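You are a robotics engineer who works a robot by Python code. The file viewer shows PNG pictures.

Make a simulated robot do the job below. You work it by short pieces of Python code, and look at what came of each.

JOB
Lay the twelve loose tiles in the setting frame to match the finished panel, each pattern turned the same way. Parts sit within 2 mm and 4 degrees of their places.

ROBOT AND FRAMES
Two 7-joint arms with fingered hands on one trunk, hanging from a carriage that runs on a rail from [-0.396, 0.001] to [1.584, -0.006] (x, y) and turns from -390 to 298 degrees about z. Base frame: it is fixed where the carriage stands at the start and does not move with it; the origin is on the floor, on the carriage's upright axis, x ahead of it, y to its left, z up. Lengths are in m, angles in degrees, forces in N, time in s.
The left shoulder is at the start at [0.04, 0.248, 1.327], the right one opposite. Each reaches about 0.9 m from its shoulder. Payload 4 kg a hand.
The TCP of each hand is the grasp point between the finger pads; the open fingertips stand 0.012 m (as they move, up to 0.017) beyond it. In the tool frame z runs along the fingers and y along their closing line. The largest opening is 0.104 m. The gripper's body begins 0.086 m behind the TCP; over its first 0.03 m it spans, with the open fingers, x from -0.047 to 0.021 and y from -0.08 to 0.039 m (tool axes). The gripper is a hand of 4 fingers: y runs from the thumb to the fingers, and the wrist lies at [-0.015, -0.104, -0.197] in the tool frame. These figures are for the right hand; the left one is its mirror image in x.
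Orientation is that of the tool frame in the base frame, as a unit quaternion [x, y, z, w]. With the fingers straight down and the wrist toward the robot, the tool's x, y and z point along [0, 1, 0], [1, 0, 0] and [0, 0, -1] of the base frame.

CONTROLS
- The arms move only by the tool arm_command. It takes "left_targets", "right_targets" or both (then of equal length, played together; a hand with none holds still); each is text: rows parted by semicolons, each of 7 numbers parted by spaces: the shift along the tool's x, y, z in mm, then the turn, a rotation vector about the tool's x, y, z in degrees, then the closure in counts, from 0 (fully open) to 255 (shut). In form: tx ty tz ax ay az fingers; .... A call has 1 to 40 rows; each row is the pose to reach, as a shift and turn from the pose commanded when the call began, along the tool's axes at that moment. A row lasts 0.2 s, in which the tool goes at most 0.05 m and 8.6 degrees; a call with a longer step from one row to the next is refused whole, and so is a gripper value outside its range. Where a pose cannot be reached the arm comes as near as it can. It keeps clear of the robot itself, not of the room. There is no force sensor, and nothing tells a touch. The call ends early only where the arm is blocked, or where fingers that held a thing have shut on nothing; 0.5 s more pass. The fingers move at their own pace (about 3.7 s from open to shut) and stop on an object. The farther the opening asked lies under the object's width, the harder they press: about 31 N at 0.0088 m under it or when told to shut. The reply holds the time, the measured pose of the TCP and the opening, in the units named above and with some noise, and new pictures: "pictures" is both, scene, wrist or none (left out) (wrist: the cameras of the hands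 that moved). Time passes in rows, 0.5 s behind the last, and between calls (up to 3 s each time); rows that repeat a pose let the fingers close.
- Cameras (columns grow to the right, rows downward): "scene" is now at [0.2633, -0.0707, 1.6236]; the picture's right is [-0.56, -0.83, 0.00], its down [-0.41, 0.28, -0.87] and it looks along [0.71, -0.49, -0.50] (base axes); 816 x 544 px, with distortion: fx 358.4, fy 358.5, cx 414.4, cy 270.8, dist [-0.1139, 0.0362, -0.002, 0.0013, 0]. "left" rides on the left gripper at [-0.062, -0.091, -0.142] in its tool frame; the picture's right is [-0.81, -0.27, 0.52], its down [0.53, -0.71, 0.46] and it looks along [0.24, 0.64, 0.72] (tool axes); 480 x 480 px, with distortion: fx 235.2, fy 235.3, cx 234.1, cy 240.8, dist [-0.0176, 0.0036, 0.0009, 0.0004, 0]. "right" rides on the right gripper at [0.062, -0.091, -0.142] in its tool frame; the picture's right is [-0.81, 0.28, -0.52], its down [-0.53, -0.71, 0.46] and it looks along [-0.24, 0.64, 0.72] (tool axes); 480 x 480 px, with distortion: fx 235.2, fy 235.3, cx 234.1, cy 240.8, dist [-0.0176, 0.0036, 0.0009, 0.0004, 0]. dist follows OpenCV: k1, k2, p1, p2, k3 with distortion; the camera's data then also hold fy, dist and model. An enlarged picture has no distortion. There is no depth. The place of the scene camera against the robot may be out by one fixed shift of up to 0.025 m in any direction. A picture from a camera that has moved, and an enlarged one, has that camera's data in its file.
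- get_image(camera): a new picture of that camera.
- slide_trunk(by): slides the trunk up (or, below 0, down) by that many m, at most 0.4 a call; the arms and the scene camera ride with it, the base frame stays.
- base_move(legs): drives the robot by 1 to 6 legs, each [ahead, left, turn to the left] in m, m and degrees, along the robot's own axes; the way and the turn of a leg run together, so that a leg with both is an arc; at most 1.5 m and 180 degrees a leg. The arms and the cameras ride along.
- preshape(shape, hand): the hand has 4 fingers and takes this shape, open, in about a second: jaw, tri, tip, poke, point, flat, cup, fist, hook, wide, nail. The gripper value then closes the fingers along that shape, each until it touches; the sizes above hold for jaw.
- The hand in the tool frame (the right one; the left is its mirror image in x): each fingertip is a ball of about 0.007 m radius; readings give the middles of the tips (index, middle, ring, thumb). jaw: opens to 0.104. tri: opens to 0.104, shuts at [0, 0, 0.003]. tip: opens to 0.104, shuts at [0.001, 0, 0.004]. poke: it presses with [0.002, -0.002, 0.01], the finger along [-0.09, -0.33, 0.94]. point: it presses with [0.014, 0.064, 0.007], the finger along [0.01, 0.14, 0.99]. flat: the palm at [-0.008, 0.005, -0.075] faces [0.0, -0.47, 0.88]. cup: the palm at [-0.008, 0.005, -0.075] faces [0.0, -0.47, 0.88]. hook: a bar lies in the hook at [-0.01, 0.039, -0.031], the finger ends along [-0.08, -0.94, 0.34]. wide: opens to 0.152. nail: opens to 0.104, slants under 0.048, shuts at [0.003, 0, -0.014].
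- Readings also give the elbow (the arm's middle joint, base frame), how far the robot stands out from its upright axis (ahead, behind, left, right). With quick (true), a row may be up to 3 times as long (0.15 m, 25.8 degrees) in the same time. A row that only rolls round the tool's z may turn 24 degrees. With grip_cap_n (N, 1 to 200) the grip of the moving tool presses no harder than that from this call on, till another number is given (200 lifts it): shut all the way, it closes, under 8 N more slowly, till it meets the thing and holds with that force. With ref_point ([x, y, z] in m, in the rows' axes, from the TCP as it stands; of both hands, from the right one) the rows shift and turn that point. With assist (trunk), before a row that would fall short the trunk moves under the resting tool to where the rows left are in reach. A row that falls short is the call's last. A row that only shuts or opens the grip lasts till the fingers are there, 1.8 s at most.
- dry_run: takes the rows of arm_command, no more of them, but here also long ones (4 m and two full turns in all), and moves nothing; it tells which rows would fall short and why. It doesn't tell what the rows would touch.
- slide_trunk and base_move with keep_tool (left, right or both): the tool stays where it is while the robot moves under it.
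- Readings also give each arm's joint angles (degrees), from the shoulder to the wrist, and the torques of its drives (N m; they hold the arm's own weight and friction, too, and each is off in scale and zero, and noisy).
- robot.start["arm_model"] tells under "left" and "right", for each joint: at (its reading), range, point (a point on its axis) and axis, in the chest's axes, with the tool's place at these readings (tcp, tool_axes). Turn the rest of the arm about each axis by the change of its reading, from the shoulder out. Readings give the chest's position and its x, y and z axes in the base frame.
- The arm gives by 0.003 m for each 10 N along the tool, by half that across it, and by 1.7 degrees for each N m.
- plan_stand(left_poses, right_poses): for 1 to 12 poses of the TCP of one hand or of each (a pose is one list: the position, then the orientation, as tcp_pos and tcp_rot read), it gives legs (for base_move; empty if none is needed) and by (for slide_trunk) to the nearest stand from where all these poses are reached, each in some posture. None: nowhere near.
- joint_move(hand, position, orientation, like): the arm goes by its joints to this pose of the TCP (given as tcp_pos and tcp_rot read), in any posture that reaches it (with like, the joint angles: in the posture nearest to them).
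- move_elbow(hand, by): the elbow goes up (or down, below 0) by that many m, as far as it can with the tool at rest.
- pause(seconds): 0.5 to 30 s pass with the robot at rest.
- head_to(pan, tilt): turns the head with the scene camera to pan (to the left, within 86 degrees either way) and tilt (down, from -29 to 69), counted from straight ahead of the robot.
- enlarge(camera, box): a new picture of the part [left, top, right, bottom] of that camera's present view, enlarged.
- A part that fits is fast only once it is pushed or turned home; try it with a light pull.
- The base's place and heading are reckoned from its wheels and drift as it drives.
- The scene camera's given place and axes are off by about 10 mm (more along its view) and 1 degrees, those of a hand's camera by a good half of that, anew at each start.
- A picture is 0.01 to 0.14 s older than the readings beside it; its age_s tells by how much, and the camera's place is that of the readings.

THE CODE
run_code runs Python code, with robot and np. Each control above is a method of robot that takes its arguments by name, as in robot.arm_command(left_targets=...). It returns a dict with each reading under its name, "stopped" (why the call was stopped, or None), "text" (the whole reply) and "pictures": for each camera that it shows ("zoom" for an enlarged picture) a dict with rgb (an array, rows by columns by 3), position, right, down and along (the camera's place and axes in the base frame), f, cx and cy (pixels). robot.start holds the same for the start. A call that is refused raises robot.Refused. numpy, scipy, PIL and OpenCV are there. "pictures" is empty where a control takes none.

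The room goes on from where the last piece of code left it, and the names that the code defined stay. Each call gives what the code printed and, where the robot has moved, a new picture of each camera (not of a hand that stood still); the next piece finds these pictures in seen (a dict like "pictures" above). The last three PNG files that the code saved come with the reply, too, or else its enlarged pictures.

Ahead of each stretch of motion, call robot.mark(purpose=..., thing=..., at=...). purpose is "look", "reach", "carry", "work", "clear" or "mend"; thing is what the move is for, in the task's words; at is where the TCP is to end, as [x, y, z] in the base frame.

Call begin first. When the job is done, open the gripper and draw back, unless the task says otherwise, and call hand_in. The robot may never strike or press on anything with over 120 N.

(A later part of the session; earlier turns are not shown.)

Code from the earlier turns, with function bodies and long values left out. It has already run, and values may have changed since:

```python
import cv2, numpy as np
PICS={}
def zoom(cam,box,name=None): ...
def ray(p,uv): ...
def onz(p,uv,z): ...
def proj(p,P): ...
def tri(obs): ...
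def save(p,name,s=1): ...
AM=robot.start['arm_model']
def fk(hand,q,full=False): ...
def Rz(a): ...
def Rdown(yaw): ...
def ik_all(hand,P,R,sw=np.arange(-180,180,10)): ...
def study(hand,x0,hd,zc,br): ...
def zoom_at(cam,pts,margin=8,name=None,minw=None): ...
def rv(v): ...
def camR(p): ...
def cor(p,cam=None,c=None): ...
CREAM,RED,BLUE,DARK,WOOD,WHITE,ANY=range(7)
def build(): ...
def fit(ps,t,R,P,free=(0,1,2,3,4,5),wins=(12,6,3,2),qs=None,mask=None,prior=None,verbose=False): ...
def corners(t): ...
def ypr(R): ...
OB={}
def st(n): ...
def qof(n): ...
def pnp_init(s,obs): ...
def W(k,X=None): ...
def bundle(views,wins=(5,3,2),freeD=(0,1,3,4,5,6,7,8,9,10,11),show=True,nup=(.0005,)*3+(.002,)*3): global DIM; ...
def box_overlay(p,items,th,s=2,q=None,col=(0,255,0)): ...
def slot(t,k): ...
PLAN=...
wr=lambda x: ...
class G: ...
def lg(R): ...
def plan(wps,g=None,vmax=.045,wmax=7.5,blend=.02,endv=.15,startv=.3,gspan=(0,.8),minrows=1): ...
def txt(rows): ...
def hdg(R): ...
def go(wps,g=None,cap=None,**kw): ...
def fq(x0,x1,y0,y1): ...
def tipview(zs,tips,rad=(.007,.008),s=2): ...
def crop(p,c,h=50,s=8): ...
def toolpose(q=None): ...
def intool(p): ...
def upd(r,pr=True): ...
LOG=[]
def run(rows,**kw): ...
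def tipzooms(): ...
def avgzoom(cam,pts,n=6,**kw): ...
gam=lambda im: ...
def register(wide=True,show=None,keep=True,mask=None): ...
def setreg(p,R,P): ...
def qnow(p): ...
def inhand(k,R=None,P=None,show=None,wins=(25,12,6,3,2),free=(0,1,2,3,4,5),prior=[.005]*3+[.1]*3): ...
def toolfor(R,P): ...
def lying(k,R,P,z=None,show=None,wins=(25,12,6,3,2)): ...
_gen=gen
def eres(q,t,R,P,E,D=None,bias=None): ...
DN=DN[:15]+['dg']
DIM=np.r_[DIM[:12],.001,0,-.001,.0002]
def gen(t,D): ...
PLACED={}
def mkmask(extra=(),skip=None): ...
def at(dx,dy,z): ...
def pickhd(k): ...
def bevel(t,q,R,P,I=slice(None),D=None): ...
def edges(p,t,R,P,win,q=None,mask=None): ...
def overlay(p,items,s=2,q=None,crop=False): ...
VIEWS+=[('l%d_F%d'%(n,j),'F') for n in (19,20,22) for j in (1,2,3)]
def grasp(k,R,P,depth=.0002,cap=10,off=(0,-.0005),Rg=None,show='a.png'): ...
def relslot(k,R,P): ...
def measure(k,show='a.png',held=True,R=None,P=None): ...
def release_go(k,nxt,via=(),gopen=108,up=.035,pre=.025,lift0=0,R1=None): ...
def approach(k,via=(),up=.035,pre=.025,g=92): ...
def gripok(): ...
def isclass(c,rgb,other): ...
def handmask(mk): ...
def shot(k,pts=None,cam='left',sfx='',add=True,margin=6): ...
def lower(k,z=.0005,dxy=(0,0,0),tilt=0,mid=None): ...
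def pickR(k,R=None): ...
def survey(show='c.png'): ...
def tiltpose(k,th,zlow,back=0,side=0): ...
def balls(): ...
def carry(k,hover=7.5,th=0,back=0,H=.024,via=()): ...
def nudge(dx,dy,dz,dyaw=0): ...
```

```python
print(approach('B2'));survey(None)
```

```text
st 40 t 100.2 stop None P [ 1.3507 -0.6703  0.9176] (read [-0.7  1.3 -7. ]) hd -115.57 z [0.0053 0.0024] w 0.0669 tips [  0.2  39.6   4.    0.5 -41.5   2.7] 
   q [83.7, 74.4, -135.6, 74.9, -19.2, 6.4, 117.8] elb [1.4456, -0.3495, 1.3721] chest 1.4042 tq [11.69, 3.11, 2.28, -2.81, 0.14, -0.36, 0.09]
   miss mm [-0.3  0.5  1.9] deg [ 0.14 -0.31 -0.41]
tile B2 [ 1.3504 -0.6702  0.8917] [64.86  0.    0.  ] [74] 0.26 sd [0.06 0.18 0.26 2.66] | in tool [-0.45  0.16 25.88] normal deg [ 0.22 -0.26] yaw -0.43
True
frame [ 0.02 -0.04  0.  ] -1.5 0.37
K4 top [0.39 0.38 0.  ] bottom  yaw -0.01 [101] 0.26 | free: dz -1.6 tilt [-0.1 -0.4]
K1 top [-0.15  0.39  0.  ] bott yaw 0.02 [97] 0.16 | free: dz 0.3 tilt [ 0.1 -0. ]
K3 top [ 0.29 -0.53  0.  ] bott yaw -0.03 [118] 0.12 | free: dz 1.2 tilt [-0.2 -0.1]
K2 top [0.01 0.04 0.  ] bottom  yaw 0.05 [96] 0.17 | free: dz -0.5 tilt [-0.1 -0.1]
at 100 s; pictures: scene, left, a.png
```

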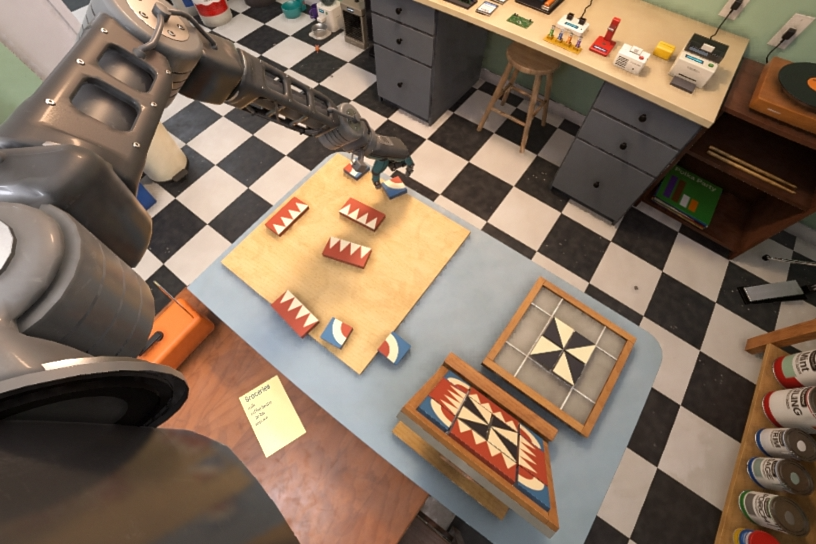

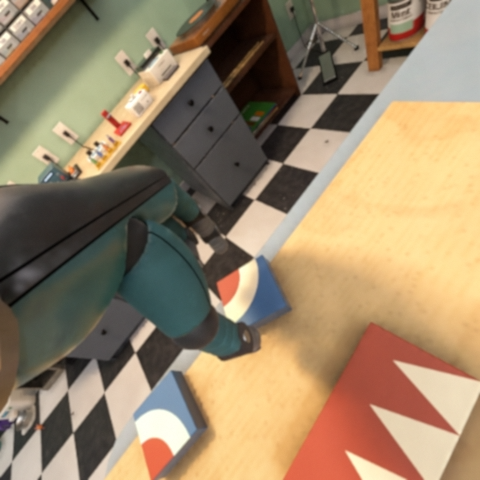

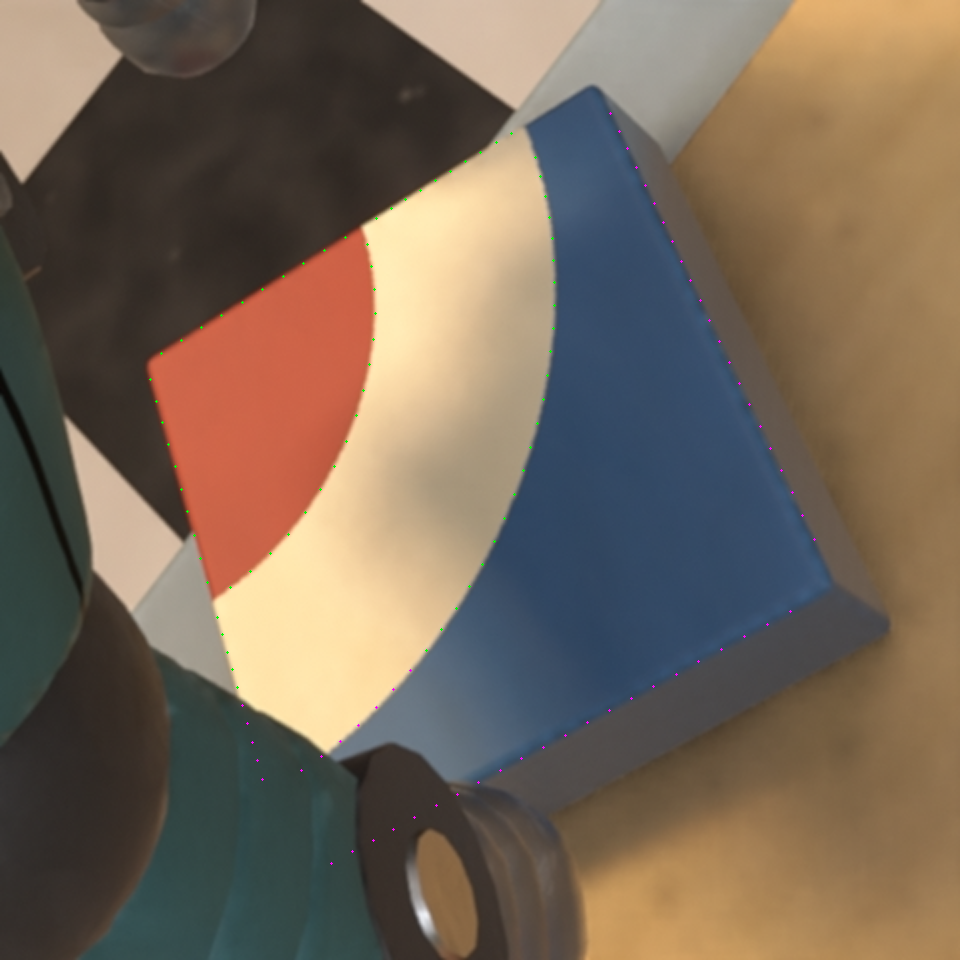

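```python
DN=DN[:16]+['ox','oy','tx','tw'];DIM=np.r_[DIM[:16],0,0,0,0]
def gen(t,D):
    o=_gen(t,D[:12])
    if t=='F':return o
    e=D[0]/2;out=[]
    if t=='B':
        for u in np.linspace(.3,.75,4):
            x=-e+D[5]+(D[0]-D[5])*u;o.append((np.array([x,-e,0]),(1,0,0),(0,1,0),BLUE,ANY,None,0));o.append((np.array([-e,x,0]),(0,1,0),(1,0,0),BLUE,ANY,None,0))
    for X,T,n,ci,co,fn,vis in o:
        if co==DARK: X=X+D[15]*np.array(n)*.7071
        if t=='B' and co!=ANY: X=X+[D[16],D[17],0]
        if t=='R' and co!=ANY: X=X+[D[18]-D[19]*n[0],0,0]
        out.append((X,T,n,ci,co,(tuple(-np.array(n,float)) if co==ANY else fn),(0 if t in 'KB' else vis)))
    return out
build()
for kk in ('B2','B1','R2'): shot(kk)['mask']=handmask(mkmask())
def rebundle(extra=()):
    global VIEWS
    rel={k:(OB['F'][0].T@R,OB['F'][0].T@(P-OB['F'][1])) for k,(R,P) in PLACED.items()}
    VIEWS+=[v for v in extra if v not in VIEWS]
    import io,contextlib
    buf=io.StringIO()
    with contextlib.redirect_stdout(buf): bundle(VIEWS,wins=(12,6,3,2),freeD=[i for i in range(len(DIM)) if i!=2],nup=(.001,)*3+(.0015,)*3,show=True)
    ls=buf.getvalue().splitlines();print('\n'.join(ls[:3]+[l for l in ls if l.startswith('F ')]));print(ls[-1][-900:])
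    for k,(R,P) in rel.items(): PLACED[k]=(OB['F'][0]@R,OB['F'][0]@P+OB['F'][1])
rebundle([('l%d_F%d'%(n,j),'F') for n in (25,31,36) for j in range(4)])
G.R,G.P=toolpose(qnow(PICS['l%d_B2'%G.n]));inhand('B2',*OB['B2']);G.tR,G.tP=lying('B2',*OB['B2'],show='a.png')
```

```text
{'s': 49.78, 'L': 104.02, 'th': 14.0, 'tooth': 32.51, 'r1': 25.16, 'r2': 42.58, 'p': 53.99, 'w': 2.58, 'h': 3.54, 'a': 106.73, 'bo': 121.7, 'H': 7.44, 'rb': 0.96, 'du': -0.02, 'dw': -0.41, 'dg': 0.32, 'ox': -0.04, 'oy': -0.3, 'tx': 0.09, 'tw': -0.06} sd s 0.07836915434201773 {'scene': 0.2, 'left': 0.41, 'right': 0.25}
scene [  1.2099  12.7663  29.5731   0.9636  11.5292 -12.8277] sd [0.6 1.5 2.8 0.3 0.7 1.3]
left [-0.9276  1.0338  0.2321  2.851  -3.6586 -0.716 ] sd [1.7 1.5 2.2 0.9 0.8 1.1]
F [ 0.8143 -0.5414  0.8799] [-1.53  0.    0.  ] [0.5 0.5 3.1]
0.22), ('l15_K4', 'K4c', 73, 0.26), ('l16_K4', 'K4d', 71, 0.31), ('l23_K1', 'K1', 106, 0.19), ('l23_R2', 'R2', 101, 0.16), ('l23_R3', 'R3', 195, 0.1), ('l23_K2', 'K2', 118, 0.12), ('l23_B3', 'B3', 131, 0.45), ('l23_R4', 'R4', 162, 0.1), ('l19_F1', 'F', 123, 0.22), ('l19_F2', 'F', 203, 0.23), ('l19_F3', 'F', 217, 0.25), ('l20_F1', 'F', 140, 0.26), ('l20_F2', 'F', 200, 0.21), ('l20_F3', 'F', 198, 0.26), ('l22_F1', 'F', 132, 0.2), ('l22_F2', 'F', 116, 0.2), ('l22_F3', 'F', 236, 0.34), ('l40_B2', 'B2', 96, 0.49), ('l40_B1', 'B1', 129, 0.45), ('l40_R2', 'R2', 121, 0.21), ('l25_F0', 'F', 29, 0.38), ('l25_F1', 'F', 64, 0.37), ('l25_F2', 'F', 183, 0.22), ('l25_F3', 'F', 183, 0.24), ('l31_F0', 'F', 142, 0.41), ('l31_F1', 'F', 243, 0.42), ('l31_F2', 'F', 11, 0.67), ('l31_F3', 'F', 63, 0.74), ('l36_F0', 'F', 6, 0.34), ('l36_F1', 'F', 134, 0.2), ('l36_F2', 'F', 47, 0.35), ('l36_F3', 'F', 211, 0.29)]
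tile B2 [ 1.3509 -0.6702  0.8894] [64.73  0.05 -0.01] [114] 0.24 sd [0.03 0.21 0.34 4.7  3.13 1.76] | in tool [-0.49  0.06 25.74] normal deg [ 0.23 -0.25] yaw -0.22
tile B2 [ 1.3509 -0.6703  0.8894] [64.74  0.    0.  ] [114] 0.25 sd [0.03 0.1  0.15 1.53] | in tool [-0.48  0.09 25.78] normal deg [ 0.22 -0.3 ] yaw -0.22
at 100 s; pictures: a.png
```

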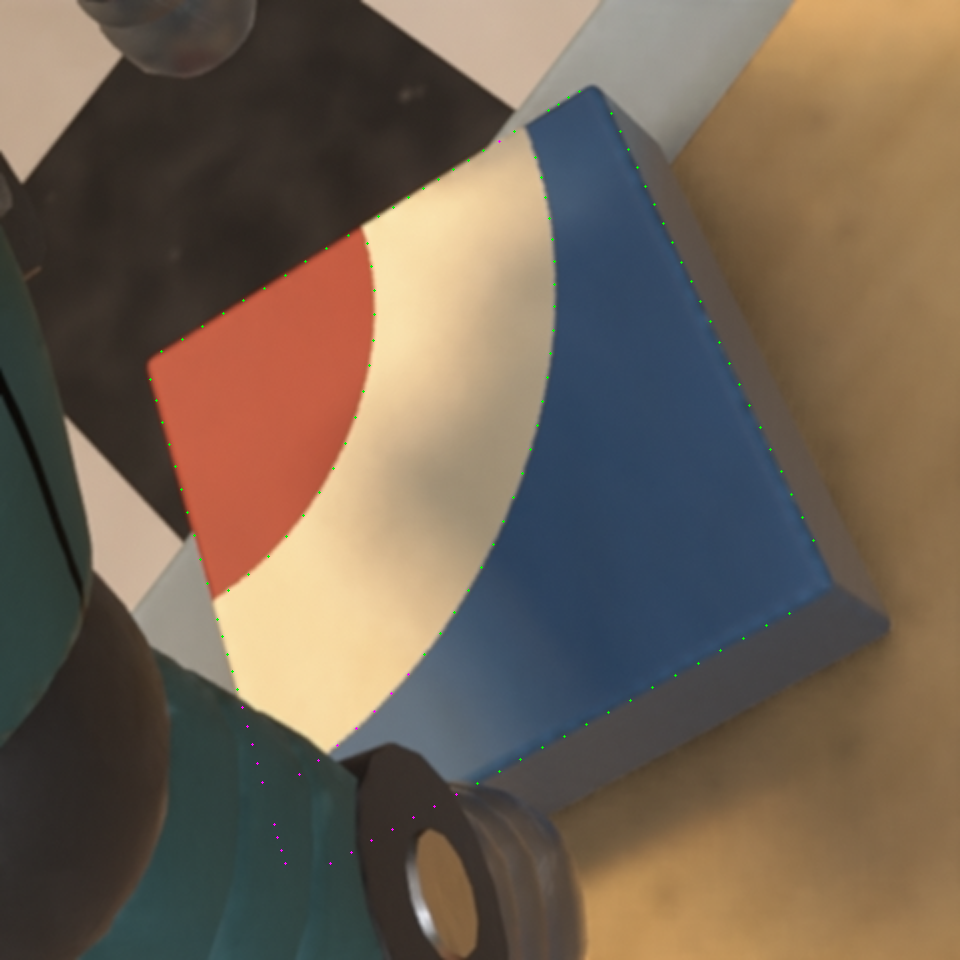

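```python
R2,P2=grasp('B2',G.tR,G.tP,depth=-.0006,off=(0,-.0012),show='b.png')
if gripok():
    carry('B2',hover=7.5,th=-3,back=.3);measure('B2');balls()
```

```text
st 41 t 103.1 stop None P [ 1.3511 -0.6711  0.8902] (read [ 0.1  0.4 -6.7]) hd -115.07 z [-0.0006 -0.0023] w 0.043 tips [ -1.   27.8   4.4   0.  -31.8   3. ] 
   q [68.7, 72.8, -120.8, 70.4, -14.0, 6.7, 110.7] elb [1.4411, -0.3504, 1.3467] chest 1.4042 tq [12.11, 7.43, 2.36, -2.42, 0.2, -0.29, 0.07]
   miss mm [0.7 0.2 0.3] deg [-0.13  0.04  0.18]
tile B2 [ 1.3513 -0.6687  0.89  ] [64.26  0.16 -0.07] [87] 0.29 sd [0.04 0.33 0.44 5.48 3.95 2.32] | in tool [-0.8  -2.28  0.27] normal deg [0.03 0.31] yaw 0.66
[[31.0, -14.0, 24.0], [6.0, -3.0, 23.0], [0.0, -0.0, 9.0], [0.0, -0.0, 3.0], [0.0, 0.0, -0.0]]
st 42 t 110.0 stop None P [ 0.8943 -0.4649  0.9033] (read [-1.1  1.6 -6.3]) hd 179.09 z [ 0.0437 -0.0038] w 0.0428 tips [ -0.1  27.7   4.5   0.  -31.8   3. ] 
   q [19.2, 29.8, -43.9, 93.8, -126.8, 58.4, 145.4] elb [1.2899, -0.299, 1.1372] chest 1.4042 tq [12.91, 2.59, 2.24, 6.04, 0.48, -0.64, 0.09]
   miss mm [-0.4 -1.5  0.4] deg [-0.11  0.18 -0.04]
reg hand [ 0.3 -0.7  0.9] [-1.59 -0.11 -0.01] [9, 61, 58, 19] 0.49 sd [0.1  0.07 0.09 1.11 1.18 0.74] scene [0.12 0.23 0.  ] -1.49 [74, 280] 0.34
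 hand  top [-1.14 -1.03  8.62] bottom [-0.47 -1.12] yaw 0.71 tilt(x,y) [-0.36 -2.77] z 7.3..10.0 [71] 0.39 | in tool [-0.56 -2.31  0.13] [-0.3   0.27]
 scene top [-1.62 -1.32  8.62] bottom [-0.94 -1.41] yaw 0.68 tilt(x,y) [-0.36 -2.77] z 7.3..10.0 [64] 0.24
 ball centres in frame [[50.1, 79.1, 16.9], [109.4, 79.7, 21.0]] bottoms [10.2 13.3]
at 110 s; pictures: scene, left, b.png, a.png
```

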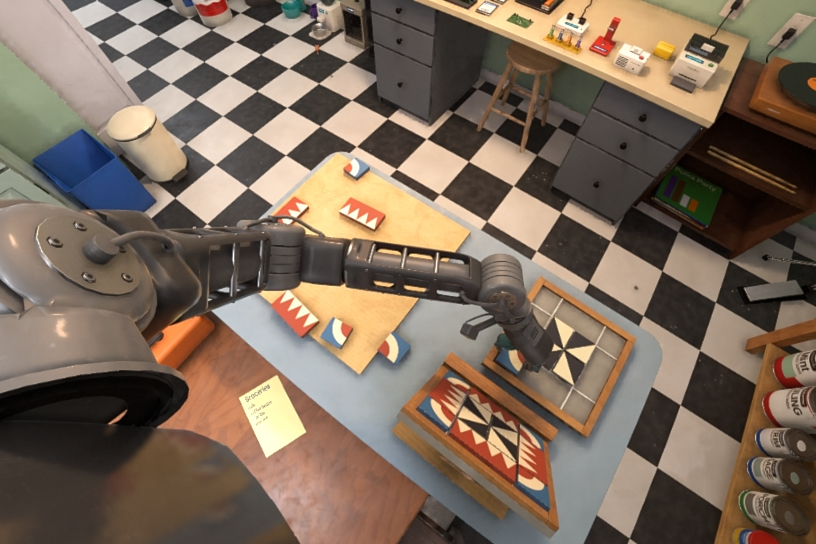

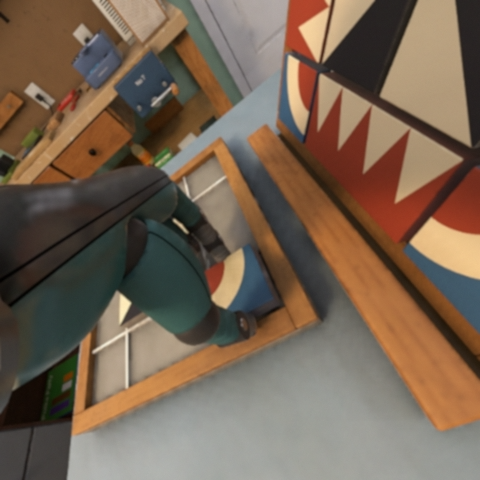

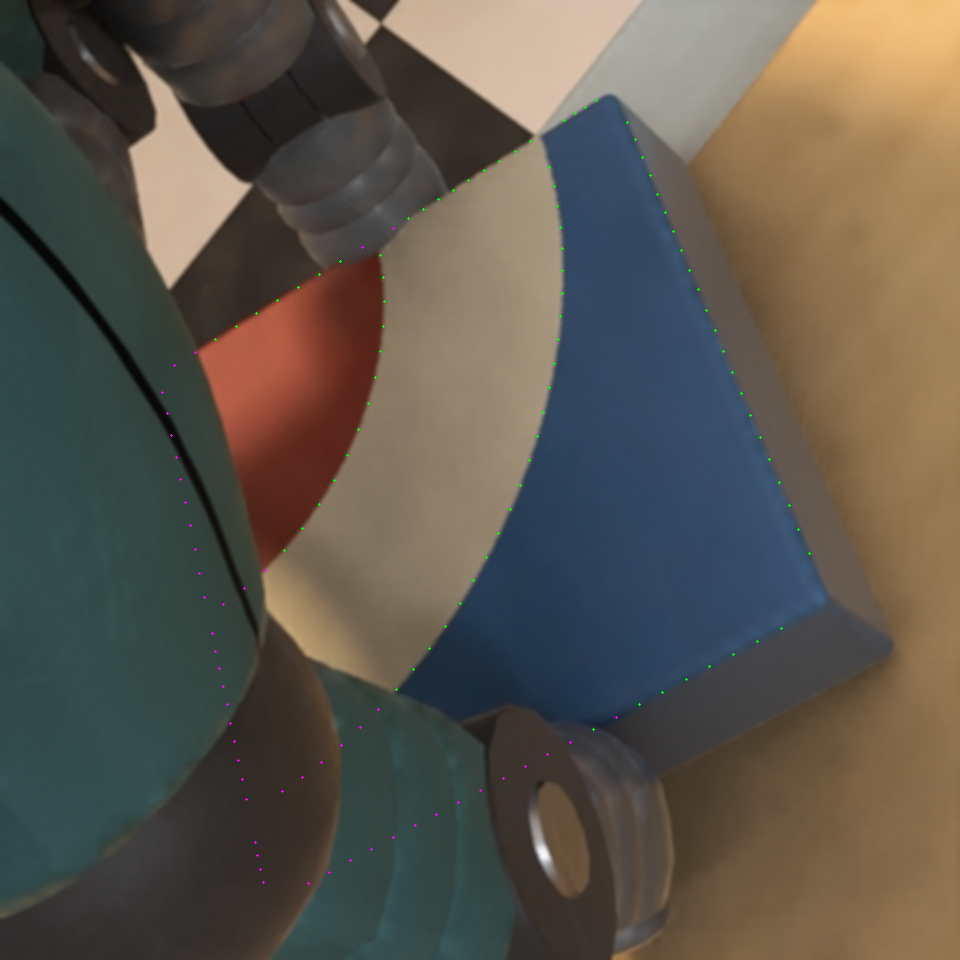

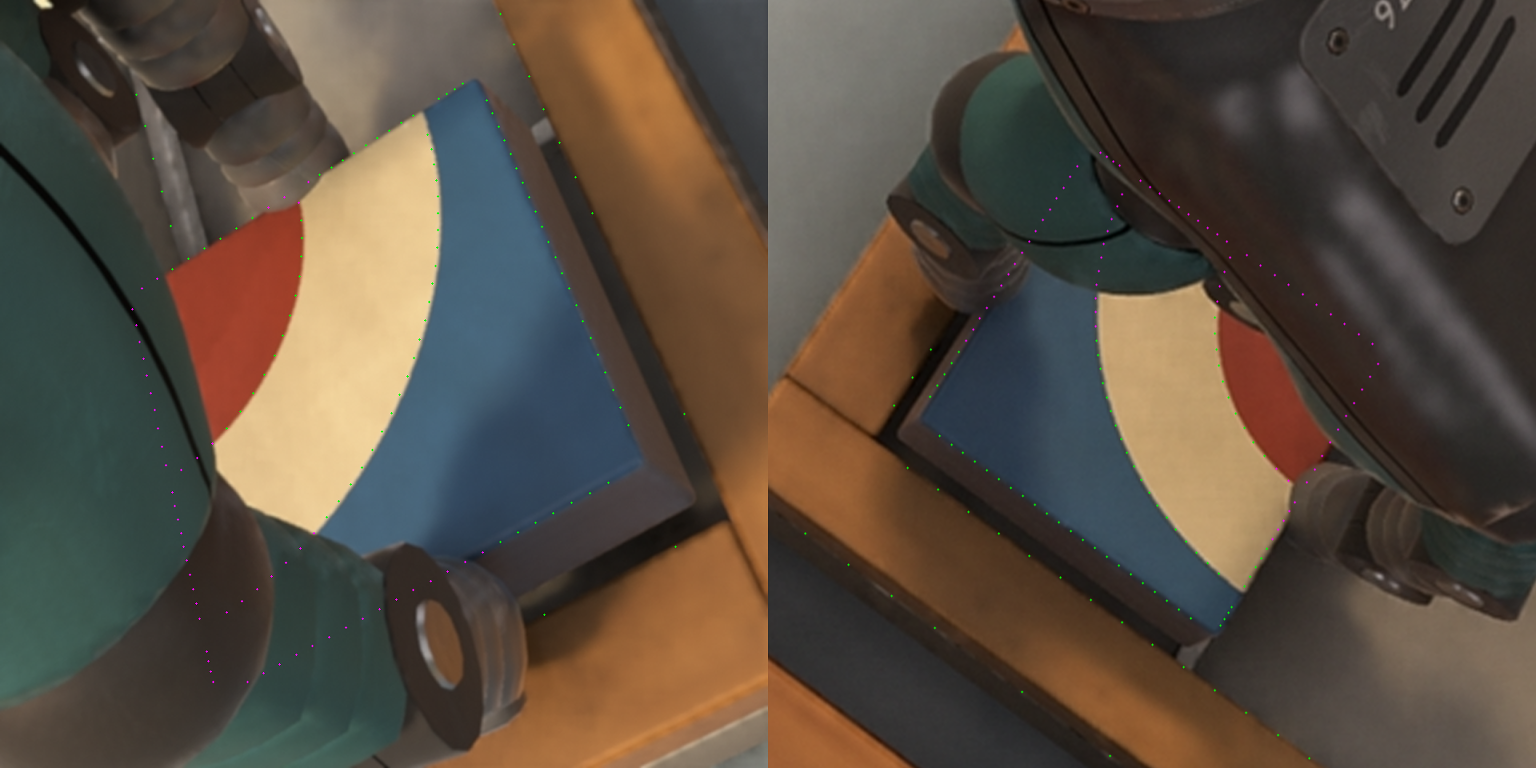

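```python
go([toolfor(*tiltpose('B2',-3,7,0)),toolfor(*tiltpose('B2',-3,.9,0))],vmax=.003,blend=0,startv=.5,endv=.4)
measure('B2');balls()
```

```text
st 43 t 111.0 stop None P [ 0.8945 -0.4633  0.8969] (read [ 0.5  1.3 -4.4]) hd 178.32 z [0.0511 0.0024] w 0.0428 tips [ -0.1  27.7   4.5   0.  -31.8   3. ] 
   q [19.5, 29.5, -44.3, 92.7, -126.2, 58.5, 144.2] elb [1.2866, -0.2951, 1.1352] chest 1.4042 tq [12.45, 2.79, 1.4, 4.34, 0.22, -0.59, 0.02]
   miss mm [-0.1 -0.3  0.8] deg [-0.09 -0.19 -0.11]
reg hand [-0.4  0.2 -0.4] [-1.53 -0.06 -0.02] [5, 57, 53, 15] 0.62 sd [0.1  0.08 0.1  1.27 1.38 0.96] scene [0.12 0.02 0.  ] -1.49 [66, 270] 0.34
 hand  top [-0.09 -0.2   3.71] bottom [ 0.67 -0.11] yaw -0.13 tilt(x,y) [ 0.38 -3.12] z 2.2..5.3 [69] 0.49 | in tool [-0.74 -2.51 -0.07] [0.1  0.22]
 scene top [-0.68 -0.45  3.71] bottom [ 0.08 -0.36] yaw -0.04 tilt(x,y) [ 0.38 -3.12] z 2.2..5.3 [64] 0.26
 ball centres in frame [[51.0, 80.2, 11.6], [110.3, 80.0, 16.1]] bottoms [4.9 8.4]
at 111 s; pictures: scene, left, a.png
```

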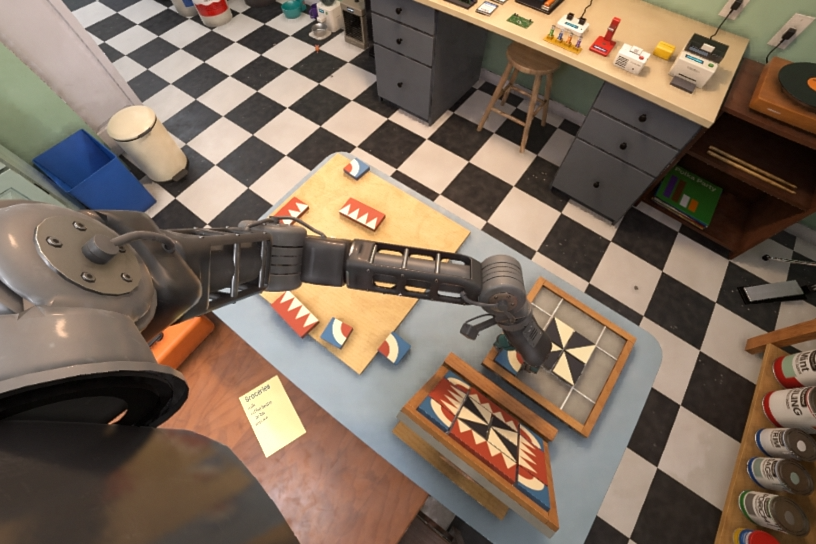

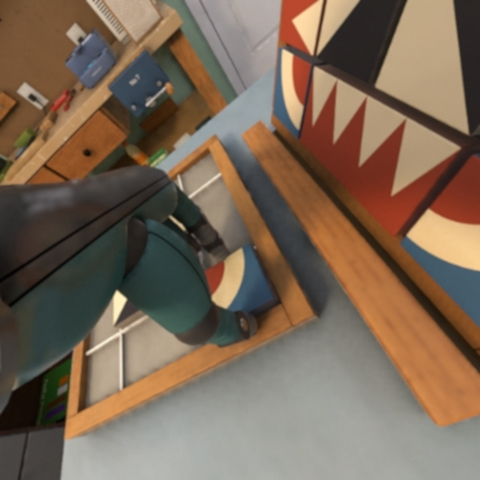

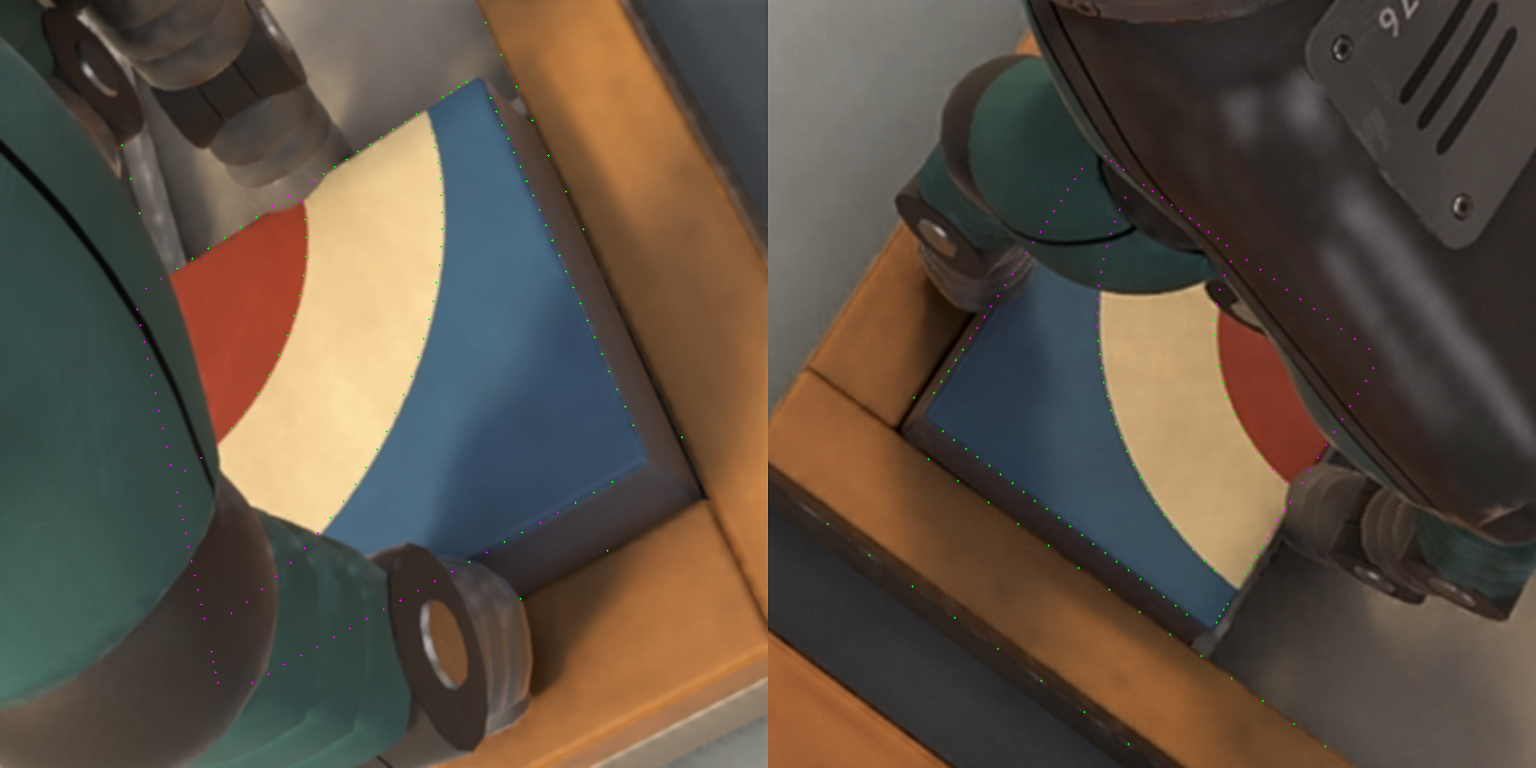

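```python
print(release_go('B2',None,gopen=112))
def chest(): return np.array(G.r['chest position']),np.array(G.r['chest axes']).T
def iks(P,R,sw=np.arange(-180,180,10)):
    c,A=chest();return ik_all('left',A.T@(P-[0,0,.007]-c),A.T@R,sw)
k='B1';Rg=pickR(k);Pp=OB[k][1]+[0,0,.08]
for q,m,e,t in iks(Pp,Rg):
    if 20<=t<=110 and q[1]<110: print(t,q.round(0),round(m))
```

```text
st 44 t 112.3 stop None P [ 0.896  -0.4643  0.8951] (read [-0.4  1.3 -5.2]) hd 178.24 z [0.0526 0.0028] w 0.0625 tips [  0.3  35.6   4.5   0.5 -39.5   2.9] 
   q [19.5, 29.5, -44.3, 92.4, -126.1, 58.4, 144.0] elb [1.2866, -0.2951, 1.1352] chest 1.4042 tq [12.17, 2.99, 1.92, 6.09, 0.58, -0.59, 0.03]
   miss mm [ 1.2 -0.8 -2.3] deg [-0.03 -0.11 -0.07]
reg hand [ 0.5  0.1 -1.1] [-1.66 -0.03 -0.02] [8, 57, 55, 15] 0.59 sd [0.1  0.08 0.1  1.32 1.35 0.91] scene [0.12 0.08 0.  ] -1.47 [65, 274] 0.33
 hand  top [ 0.09 -0.08  0.94] bottom [ 0.15 -0.09] yaw 0.02 tilt(x,y) [-0.01 -0.24] z 0.8..1.0 [78] 0.69 | in tool [-1.56 -2.13  1.46] [-0.29 -2.75]
 scene top [-0.26 -0.45  0.94] bottom [-0.2  -0.46] yaw -0.18 tilt(x,y) [-0.01 -0.24] z 0.8..1.0 [68] 0.35
True
20 [  3.  29.  43.  77.  35. -66. -28.] 49
20 [   3.   29.   43.   77. -145.   66.  152.] 19
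30 [ -2.  33.  38.  77.  41. -63. -23.] 52
30 [  -2.   33.   38.   77. -139.   63.  157.] 15
40 [ -6.  39.  33.  77.  46. -58. -18.] 57
40 [  -6.   39.   33.   77. -134.   58.  162.] 10
50 [-11.  44.  29.  77.  52. -54. -13.] 55
50 [ -11.   44.   29.   77. -128.   54.  167.] 5
60 [-15.  50.  24.  77.  57. -49.  -9.] 51
60 [ -15.   50.   24.   77. -123.   49.  171.] 1
70 [-19.  56.  20.  77.  62. -44.  -5.] 47
80 [-23.  62.  15.  77.  67. -38.  -1.] 43
90 [-26.  68.  11.  77.  72. -33.   3.] 40
100 [-29.  75.   6.  77.  78. -27.   6.] 37
110 [-31.  81.  -0.  77.  83. -21.   8.] 35
110 [ -31.   81.   -0.   77.  -97.   21. -172.] 0
at 112 s; pictures: scene, left, b.png
```

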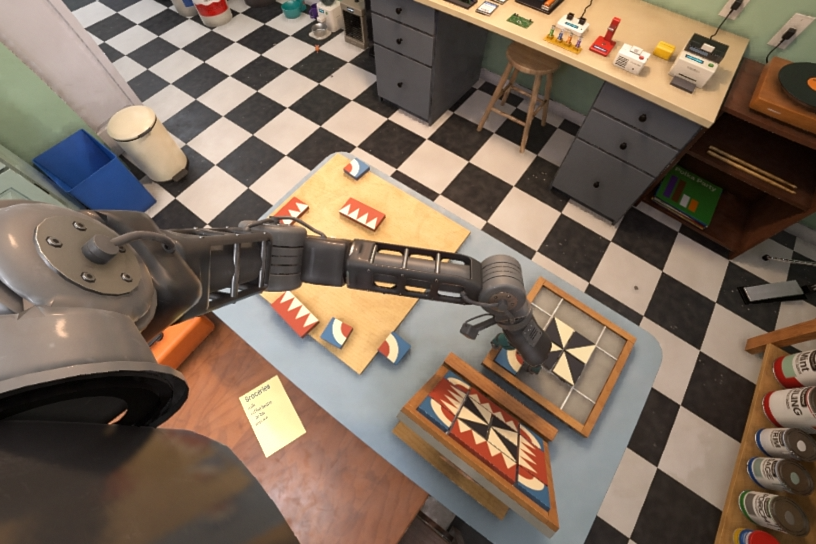

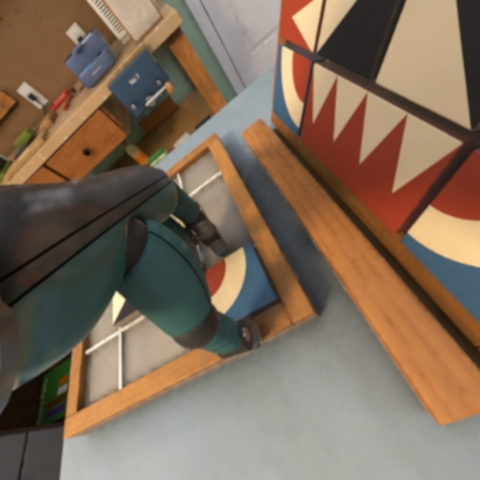

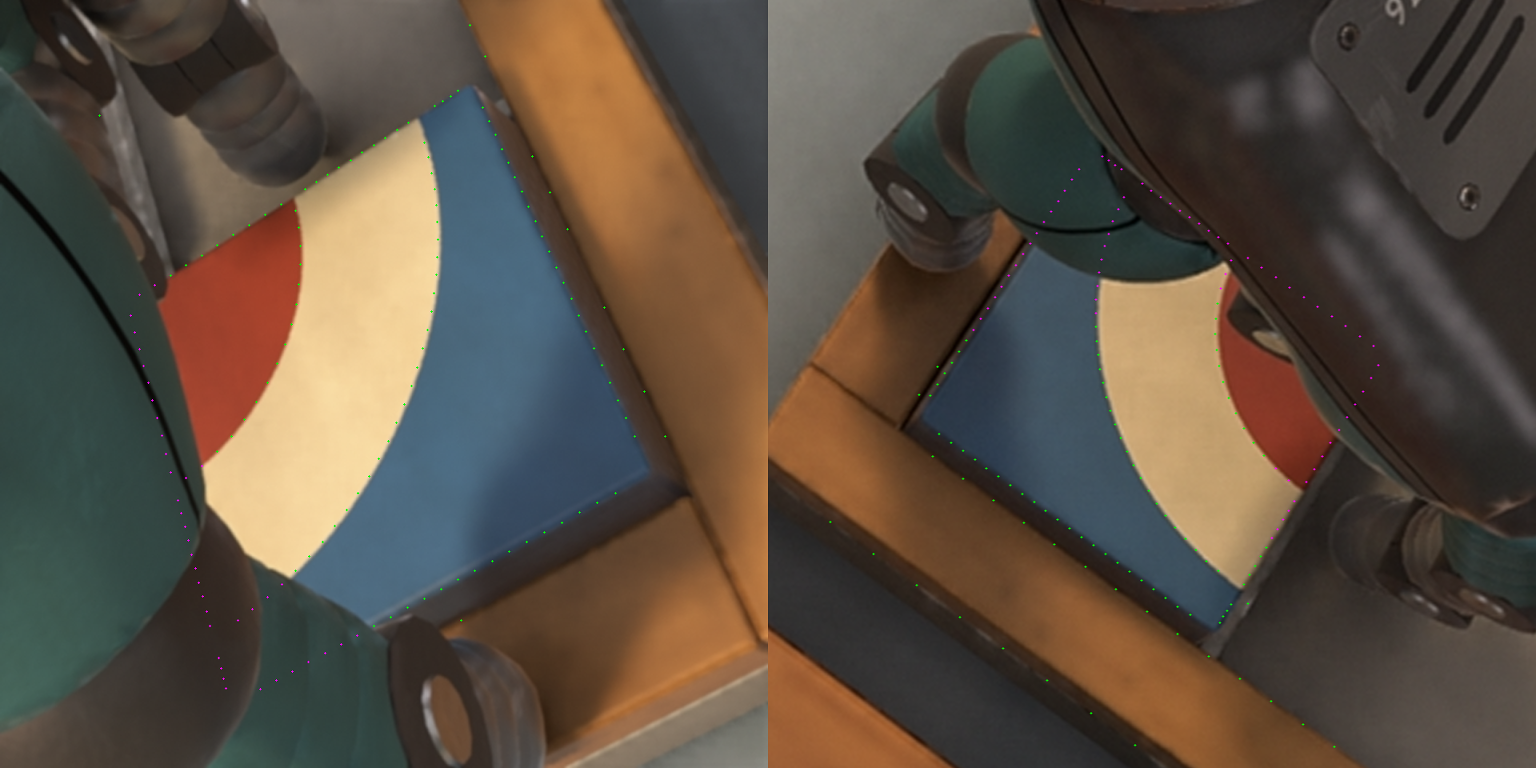

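```python
RG=np.array(AM['left']['range'])
def sim(q,path,ch=None,Wt=np.ones(7)):
    c,A=ch or chest();q=np.array(q,float);out=[]
    for (P0,R0),(P1,R1) in zip(path[:-1],path[1:]):
        n=max(1,int(max(np.linalg.norm(P1-P0)/.008,np.linalg.norm(lg(R0.T@R1))/.03)))
        for u in np.arange(1,n+1)/n:
            Pt=A.T@(P0+(P1-P0)*u-[0,0,.007]-c);Rt=A.T@R0@rv(lg(R0.T@R1)*u)
            for it in range(2):
                P,R,pts,axs=fk('left',q,True);J=np.r_[np.cross(axs,P-pts).T,axs.T*.3];e=np.r_[Pt-P,lg(Rt@R.T)*.3]
                w=Wt*np.clip(np.minimum(q-RG[:,0],RG[:,1]-q)/20,.02,1)
                q=q+np.degrees(w*(J.T@np.linalg.solve((J*w)@J.T+1e-5*np.eye(6),e)))
            out.append((q.copy(),pts@A.T+c,A@P+c,A@R))
    return out
EAS=np.array([(x,-.375+u*.135+dy,.885+u*.23) for x in np.linspace(.755,1.008,14) for u in np.linspace(0,1,14) for dy in (-.012,.012)])
def clear(o):
    best=(9,None)
    for q,pts,P,R in o:
        for nm,A,B,r in (('upper',pts[1],pts[3],.065),('fore',pts[3],pts[5],.055),('wrist',pts[5],P+R@[.012,0,-.09],.05),('cam',P+R@[-.062,-.091,-.15],P+R@[-.062,-.091,-.15],.025)):
            X=A+(B-A)*np.linspace(0,1,12)[:,None];d=np.linalg.norm(X[:,None]-EAS,axis=2).min()-r
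            if d<best[0]:best=(round(float(d),3),nm)
    return best
LD={l[0]:l for l in LOG}
for a_,b_ in ((18,19),(22,23),(24,25),(28,29),(30,31),(33,34),(35,36),(39,40),(41,42)):
    o=sim(LD[a_][5],[(LD[a_][1],LD[a_][2]),(LD[a_][1]+[0,0,.035],LD[a_][2]),(LD[b_][1]+[0,0,.022],LD[b_][2]),(LD[b_][1],LD[b_][2])]);print(a_,o[-1][0].round(0),LD[b_][5],clear(o))
```

```text
18 [ 61.  14. -94.  46. 113. -37. -58.] [61.3, 14.7, -94.8, 48.4, 112.1, -36.9, -55.6] (0.075, 'cam')
22 [  56.   59.  -88.   55.  125.  -79. -130.] [54.7, 58.6, -86.1, 55.6, 123.6, -78.7, -129.2] (0.207, 'cam')
24 [  63.   22. -100.   68.   93.  -30.  -32.] [64.8, 21.6, -102.1, 68.4, 95.4, -28.5, -31.9] (0.118, 'cam')
28 [ 48.  45. -85.  91.  20. -92. 110.] [48.5, 44.8, -85.2, 91.3, 20.2, -91.9, 110.6] (0.104, 'cam')
30 [ 51.  22. -89.  85.  16. -78.  99.] [50.9, 21.5, -89.7, 85.1, 16.1, -77.5, 99.5] (0.074, 'fore')
33 [  34.   83. -104.  132.  -17.  -65.  122.] [33.2, 82.5, -102.6, 131.9, -16.8, -65.8, 122.3] (0.031, 'cam')
35 [  82.   20. -139.   65.   26.   22.   60.] [80.0, 21.9, -134.7, 65.0, 17.4, 20.4, 65.8] (0.06, 'cam')
39 [  93.   71. -150.   75.   21.    7.   83.] [83.7, 74.4, -135.6, 74.9, -19.2, 6.4, 117.8] (0.152, 'cam')
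41 [  93.   21. -149.   94.  -61.   -3.  153.] [19.2, 29.8, -43.9, 93.8, -126.8, 58.4, 145.4] (0.074, 'cam')
at 112 s; pictures: none, as the robot has not moved
```

```python
PLAN.update({'R2':(1,-180),'R1':(2,-90),'R3':(0,-90),'R4':(3,-180),'B4':(2,-180),'B1':(1,-180),'B3':(3,-180)})
TH={'B1':2.5,'B4':2.5,'B3':-3,'R2':-6,'R1':-6,'R3':6,'R4':6}
def placepose(k):
    return slot(k[0],PLAN[k][0])[1],Rdown(PLAN[k][1]-1.5)@rv([-np.radians(TH[k]),0,0])
def leg(q,A,B,ch=None,via=()):
    o=sim(q,[A,(A[0]+[0,0,.035],A[1]),*via,(B[0]+[0,0,.03],B[1]),B],ch);Q=np.array([x[0] for x in o]);m=np.minimum(Q-RG[:,0],RG[:,1]-Q)
    print('   q',Q[-1].round(0),'margin %.0f j%d'%(m.min(),m.min(0).argmin()+1),'min|q6| %.0f'%np.abs(Q[:,5]).min(),'clear',clear(o),'err %.3f'%np.linalg.norm(o[-1][2]+[0,0,.007]-B[0]),'elb',o[-1][1][3].round(2));return Q[-1]
def chain(q,A,ks,ch=None):
    for k in ks:
        B=(OB[k][1],pickR(k));print(k,round(pickhd(k)));q=leg(q,A,B,ch);A=placepose(k);q=leg(q,B,A,ch)
    return q,A
for k in ('B1','B3','B4'): chain(G.r['left_joint angles'],(G.P,G.R),[k])
print('--- flipped')
for q,m,e,t in iks(OB['B3'][1]+[0,0,.06],pickR('B3')): print(t,q.round(0),round(m))
chain([19.5,29.5,-44.3,92.4,54,-58.4,-36],(G.P,G.R),['B3','B1','B4','R4','R2','R3','R1']);
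```

```text
B1 -94
   q [ -10.   55.    4.   64. -112.   33.  169.] margin 1 j7 min|q6| 33 clear (0.076, 'cam') err 0.000 elb [ 1.45 -0.24  1.22]
   q [  36.   12.  -60.   70. -124.   47.  149.] margin 0 j7 min|q6| 34 clear (0.06, 'cam') err 0.000 elb [ 1.16 -0.34  1.15]
B3 -82
   q [ -56.  -28.   18.  132. -177.   35.  176.] margin -13 j5 min|q6| 35 clear (0.02, 'cam') err 0.000 elb [1.16 0.13 1.22]
   q [  35.   10.  -22.   52. -128.   67.  113.] margin -13 j5 min|q6| 36 clear (0.055, 'cam') err 0.000 elb [ 1.17 -0.35  1.16]
B4 -182
   q [ -10.   62.  -38.  121. -129.   47.  152.] margin 17 j7 min|q6| 47 clear (0.014, 'wrist') err 0.000 elb [ 1.46 -0.24  1.23]
   q [ 61. -25. -61. -13. -80.  56.  89.] margin -15 j4 min|q6| 47 clear (0.019, 'wrist') err 0.133 elb [ 0.94 -0.33  1.38]
--- flipped
20 [-65. -14.  11. 143.  -7. -42.  19.] 1
100 [-66.  64. -10. 143. -27. -69. 105.] 0
100 [-66.  64. -10. 143. 153.  69. -75.] 0
110 [-59.  73. -18. 143. -25. -73. 114.] 1
110 [-59.  73. -18. 143. 155.  73. -66.] 1
120 [-36.  82. -43. 143. -23. -77. 122.] 1
120 [-36.  82. -43. 143. 157.  77. -58.] 1
120 [144.  98. 137. 143. -23. -77. 122.] 1
120 [144.  98. 137. 143. 157.  77. -58.] 1
130 [  46.   83. -127.  143.  -21.  -81.  131.] 1
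130 [  46.   83. -127.  143.  159.   81.  -49.] 1
B3 -82
   q [-63.  13.   2. 132. -25. -43.  57.] margin 0 j1 min|q6| 43 clear (0.02, 'cam') err 0.000 elb [1.37 0.08 1.23]
   q [ 40.  19. -42.  52.  69. -60. -62.] margin -0 j1 min|q6| 44 clear (0.055, 'cam') err 0.000 elb [ 1.2  -0.37  1.18]
B1 -94
   q [-10.  61.  -5.  64.  74. -28.  -8.] margin 42 j2 min|q6| 28 clear (0.168, 'upper') err 0.001 elb [ 1.46 -0.25  1.24]
   q [ 32.   9. -52.  70.  51. -50. -35.] margin 32 j2 min|q6| 28 clear (0.059, 'fore') err 0.000 elb [ 1.16 -0.32  1.14]
B4 -182
   q [ -4.  65. -45. 121.  51. -44. -24.] margin 18 j4 min|q6| 44 clear (0.001, 'wrist') err 0.000 elb [ 1.46 -0.25  1.25]
   q [ 59. -21. -66.  -7. 103. -55. -87.] margin -9 j4 min|q6| 45 clear (0.019, 'wrist') err 0.099 elb [ 0.95 -0.34  1.35]
R4 -97
   q [  53.    8.  -24. -106.  175.  -90. -147.] margin -116 j4 min|q6| 42 clear (0.045, 'cam') err 0.000 elb [ 1.13 -0.4   1.23]
   q [  62.  -29.  -74.  -55.  141.  -70. -124.] margin -115 j4 min|q6| 69 clear (0.081, 'wrist') err 0.001 elb [ 0.94 -0.29  1.28]
R2 -84
   q [ 58.  -1. -62. -79. 165. -52. -92.] margin -89 j4 min|q6| 52 clear (0.087, 'fore') err 0.000 elb [ 1.06 -0.38  1.24]
   q [ 66. -28. -59. -23.  96. -45. -85.] margin -91 j4 min|q6| 38 clear (0.085, 'upper') err 0.001 elb [ 0.94 -0.31  1.31]
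R3 -73
   q [ 43. -22. -70. -97. 183. -50. -77.] margin -105 j4 min|q6| 34 clear (0.022, 'upper') err 0.000 elb [ 0.99 -0.27  1.2 ]
   q [  26.  -62. -119.  -66.  233.   17. -115.] margin -107 j4 min|q6| 0 clear (-0.038, 'fore') err 0.001 elb [ 0.91 -0.06  1.28]
R1 0
   q [  76.   23.  -33.  -79.  222.    1. -126.] margin -104 j4 min|q6| 0 clear (-0.031, 'fore') err 0.000 elb [ 1.19 -0.46  1.36]
   q [  66.  -33.  -67.  -33.  221.   28. -134.] margin -95 j4 min|q6| 0 clear (0.113, 'fore') err 0.001 elb [ 0.92 -0.28  1.31]
at 112 s; pictures: none, as the robot has not moved
```

```python
c,A=chest();ch2=(c+[-.11,0,0],A)
Pm=np.array([1.13,-.58,.99]);Rm=Rdown(-165)
o=sim(G.r['left_joint angles'],[(G.P,G.R),(G.P+[0,0,.04],G.R),(Pm,Rm)]);qa=o[-1][0];print(qa.round(0),clear(o))
Pp=OB['B1'][1]+[0,0,.09];Rg=pickR('B1')
for sw in (90,110):
    qb=[q for q,m,e,t in iks(Pp,Rg,[sw]) if q[5]<0 and q[1]<90][0];print('== sw',sw,qb.round(0))
    print(np.array([A@fk('left',qa+(qb-qa)*u)[0]+c for u in np.linspace(0,1,7)]).round(2).tolist())
    q=sim(qb,[(Pp,Rg),(OB['B1'][1],Rg)])[-1][0]
    A_=placepose('B1');q=leg(q,(OB['B1'][1]+[-.11,0,0],Rg),A_,ch2)
    VIA={'B4':(1.10,-.47,-181),'B3':(1.12,-.50,-130),'R4':(1.15,-.48,-140),'R3':(1.08,-.50,-82)}
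    for k in ['B4','B3','R4','R2','R3','R1']:
        B=(OB[k][1],pickR(k));print(k,round(pickhd(k)));v=[(np.array([*VIA[k][:2],.93]),Rdown(VIA[k][2]))] if k in VIA else []
        q=leg(q,A_,B,ch2,v if k!='R3' else []);A_=placepose(k);q=leg(q,B,A_,ch2,v)
```

```text
[  6.  59. -19.  99. -98.  55. 136.] (0.076, 'cam')
== sw 90 [-29.  69.  13.  78.  72. -34.   3.]
[[1.13, -0.58, 0.98], [1.11, -0.62, 1.02], [1.15, -0.68, 1.06], [1.24, -0.74, 1.08], [1.35, -0.76, 1.05], [1.44, -0.72, 1.01], [1.47, -0.66, 0.97]]
   q [ 21.  25. -47.  88.  55. -53. -37.] margin 39 j4 min|q6| 29 clear (0.046, 'fore') err 0.000 elb [ 1.15 -0.3   1.13]
B4 -182
   q [-32.  81. -24. 120.  69. -27. -41.] margin 19 j4 min|q6| 22 clear (0.026, 'wrist') err 0.001 elb [ 1.39 -0.25  1.34]
   q [ 43.  13. -43.  45.  74. -55. -66.] margin 19 j4 min|q6| 21 clear (0.027, 'wrist') err 0.000 elb [ 1.05 -0.37  1.18]
B3 -82
   q [-66.   2.  24. 128.  11. -30.  21.] margin -1 j1 min|q6| 24 clear (0.079, 'upper') err 0.000 elb [1.22 0.12 1.25]
   q [ 34.  34. -42.  64.  79. -60. -65.] margin -1 j1 min|q6| 21 clear (0.101, 'cam') err 0.000 elb [ 1.18 -0.36  1.18]
R4 -97
   q [  92.  145. -153.  116.  -23.   -5.   78.] margin -6 j3 min|q6| 2 clear (0.139, 'upper') err 0.000 elb [1.37 0.03 1.37]
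   q [-86. 150.  18.  84.  58.  27.  27.] margin -20 j1 min|q6| 0 clear (0.123, 'cam') err 0.000 elb [ 1.12 -0.46  1.39]
R2 -84
   q [-38.  92. -24.  87. 161.  14. -46.] margin -19 j1 min|q6| 6 clear (0.135, 'cam') err 0.002 elb [ 1.38 -0.28  1.39]
   q [-94. 166.  38.  69. 157. -15. -64.] margin -28 j1 min|q6| 0 clear (0.12, 'cam') err 0.000 elb [ 1.03 -0.45  1.36]
R3 -73
   q [-84. 141. -26. 108. 157.  55.  27.] margin -27 j1 min|q6| 0 clear (0.075, 'cam') err 0.001 elb [ 1.2  -0.44  1.4 ]
   q [-96. 167.  37. 104. 209.  73. -33.] margin -46 j5 min|q6| 52 clear (-0.004, 'fore') err 0.000 elb [ 1.02 -0.45  1.35]
R1 0
   q [-91. 139. -32.  85. 202.   8.  53.] margin -48 j5 min|q6| 8 clear (0.002, 'fore') err 0.000 elb [ 1.21 -0.44  1.37]
   q [-85. 178.  16.  75. 245.  27. -53.] margin -82 j5 min|q6| 8 clear (0.141, 'fore') err 0.000 elb [ 0.97 -0.44  1.4 ]
== sw 110 [-38.  82.   7.  78.  83. -22.   9.]
[[1.13, -0.58, 0.98], [1.13, -0.6, 1.01], [1.16, -0.65, 1.04], [1.24, -0.7, 1.05], [1.35, -0.73, 1.03], [1.43, -0.71, 1.0], [1.47, -0.66, 0.97]]
   q [ 24.  27. -51.  88.  57. -50. -35.] margin 39 j4 min|q6| 20 clear (0.055, 'fore') err 0.000 elb [ 1.16 -0.31  1.14]
B4 -182
   q [-21.  84. -36. 120.  68. -25. -38.] margin 19 j4 min|q6| 22 clear (0.026, 'wrist') err 0.000 elb [ 1.39 -0.26  1.35]
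   q [ 44.  14. -47.  45.  77. -54. -66.] margin 19 j4 min|q6| 22 clear (0.028, 'wrist') err 0.000 elb [ 1.05 -0.38  1.19]
B3 -82
   q [-67.   5.  23. 128.   8. -30.  27.] margin -2 j1 min|q6| 17 clear (0.086, 'upper') err 0.000 elb [1.24 0.11 1.25]
   q [ 36.  35. -46.  64.  81. -58. -65.] margin -3 j1 min|q6| 15 clear (0.101, 'cam') err 0.000 elb [ 1.18 -0.37  1.19]
R4 -97
   q [  92.  146. -153.  116.  -21.   -5.   76.] margin -6 j3 min|q6| 2 clear (0.145, 'upper') err 0.000 elb [1.37 0.03 1.37]
   q [-86. 150.  18.  84.  58.  28.  27.] margin -20 j1 min|q6| 1 clear (0.123, 'cam') err 0.000 elb [ 1.12 -0.46  1.39]
R2 -84
   q [-69. 112. -13.  87. 135.  25.   4.] margin -19 j1 min|q6| 25 clear (0.135, 'cam') err 0.002 elb [ 1.33 -0.36  1.42]
   q [-95. 166.  39.  69. 152. -15. -61.] margin -29 j1 min|q6| 0 clear (0.12, 'cam') err 0.000 elb [ 1.03 -0.45  1.36]
R3 -73
   q [-87. 146. -28. 108. 158.  57.  32.] margin -27 j1 min|q6| 0 clear (0.075, 'cam') err 0.000 elb [ 1.17 -0.45  1.39]
   q [-95. 168.  36. 104. 210.  72. -32.] margin -47 j5 min|q6| 52 clear (-0.004, 'fore') err 0.000 elb [ 1.02 -0.45  1.35]
R1 0
   q [-92. 139. -32.  85. 200.   7.  55.] margin -49 j5 min|q6| 7 clear (0.001, 'fore') err 0.000 elb [ 1.21 -0.44  1.37]
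   q [-84. 185.   8.  75. 248.  22. -47.] margin -85 j5 min|q6| 8 clear (0.141, 'fore') err 0.000 elb [ 0.94 -0.42  1.41]
at 112 s; pictures: none, as the robot has not moved
```

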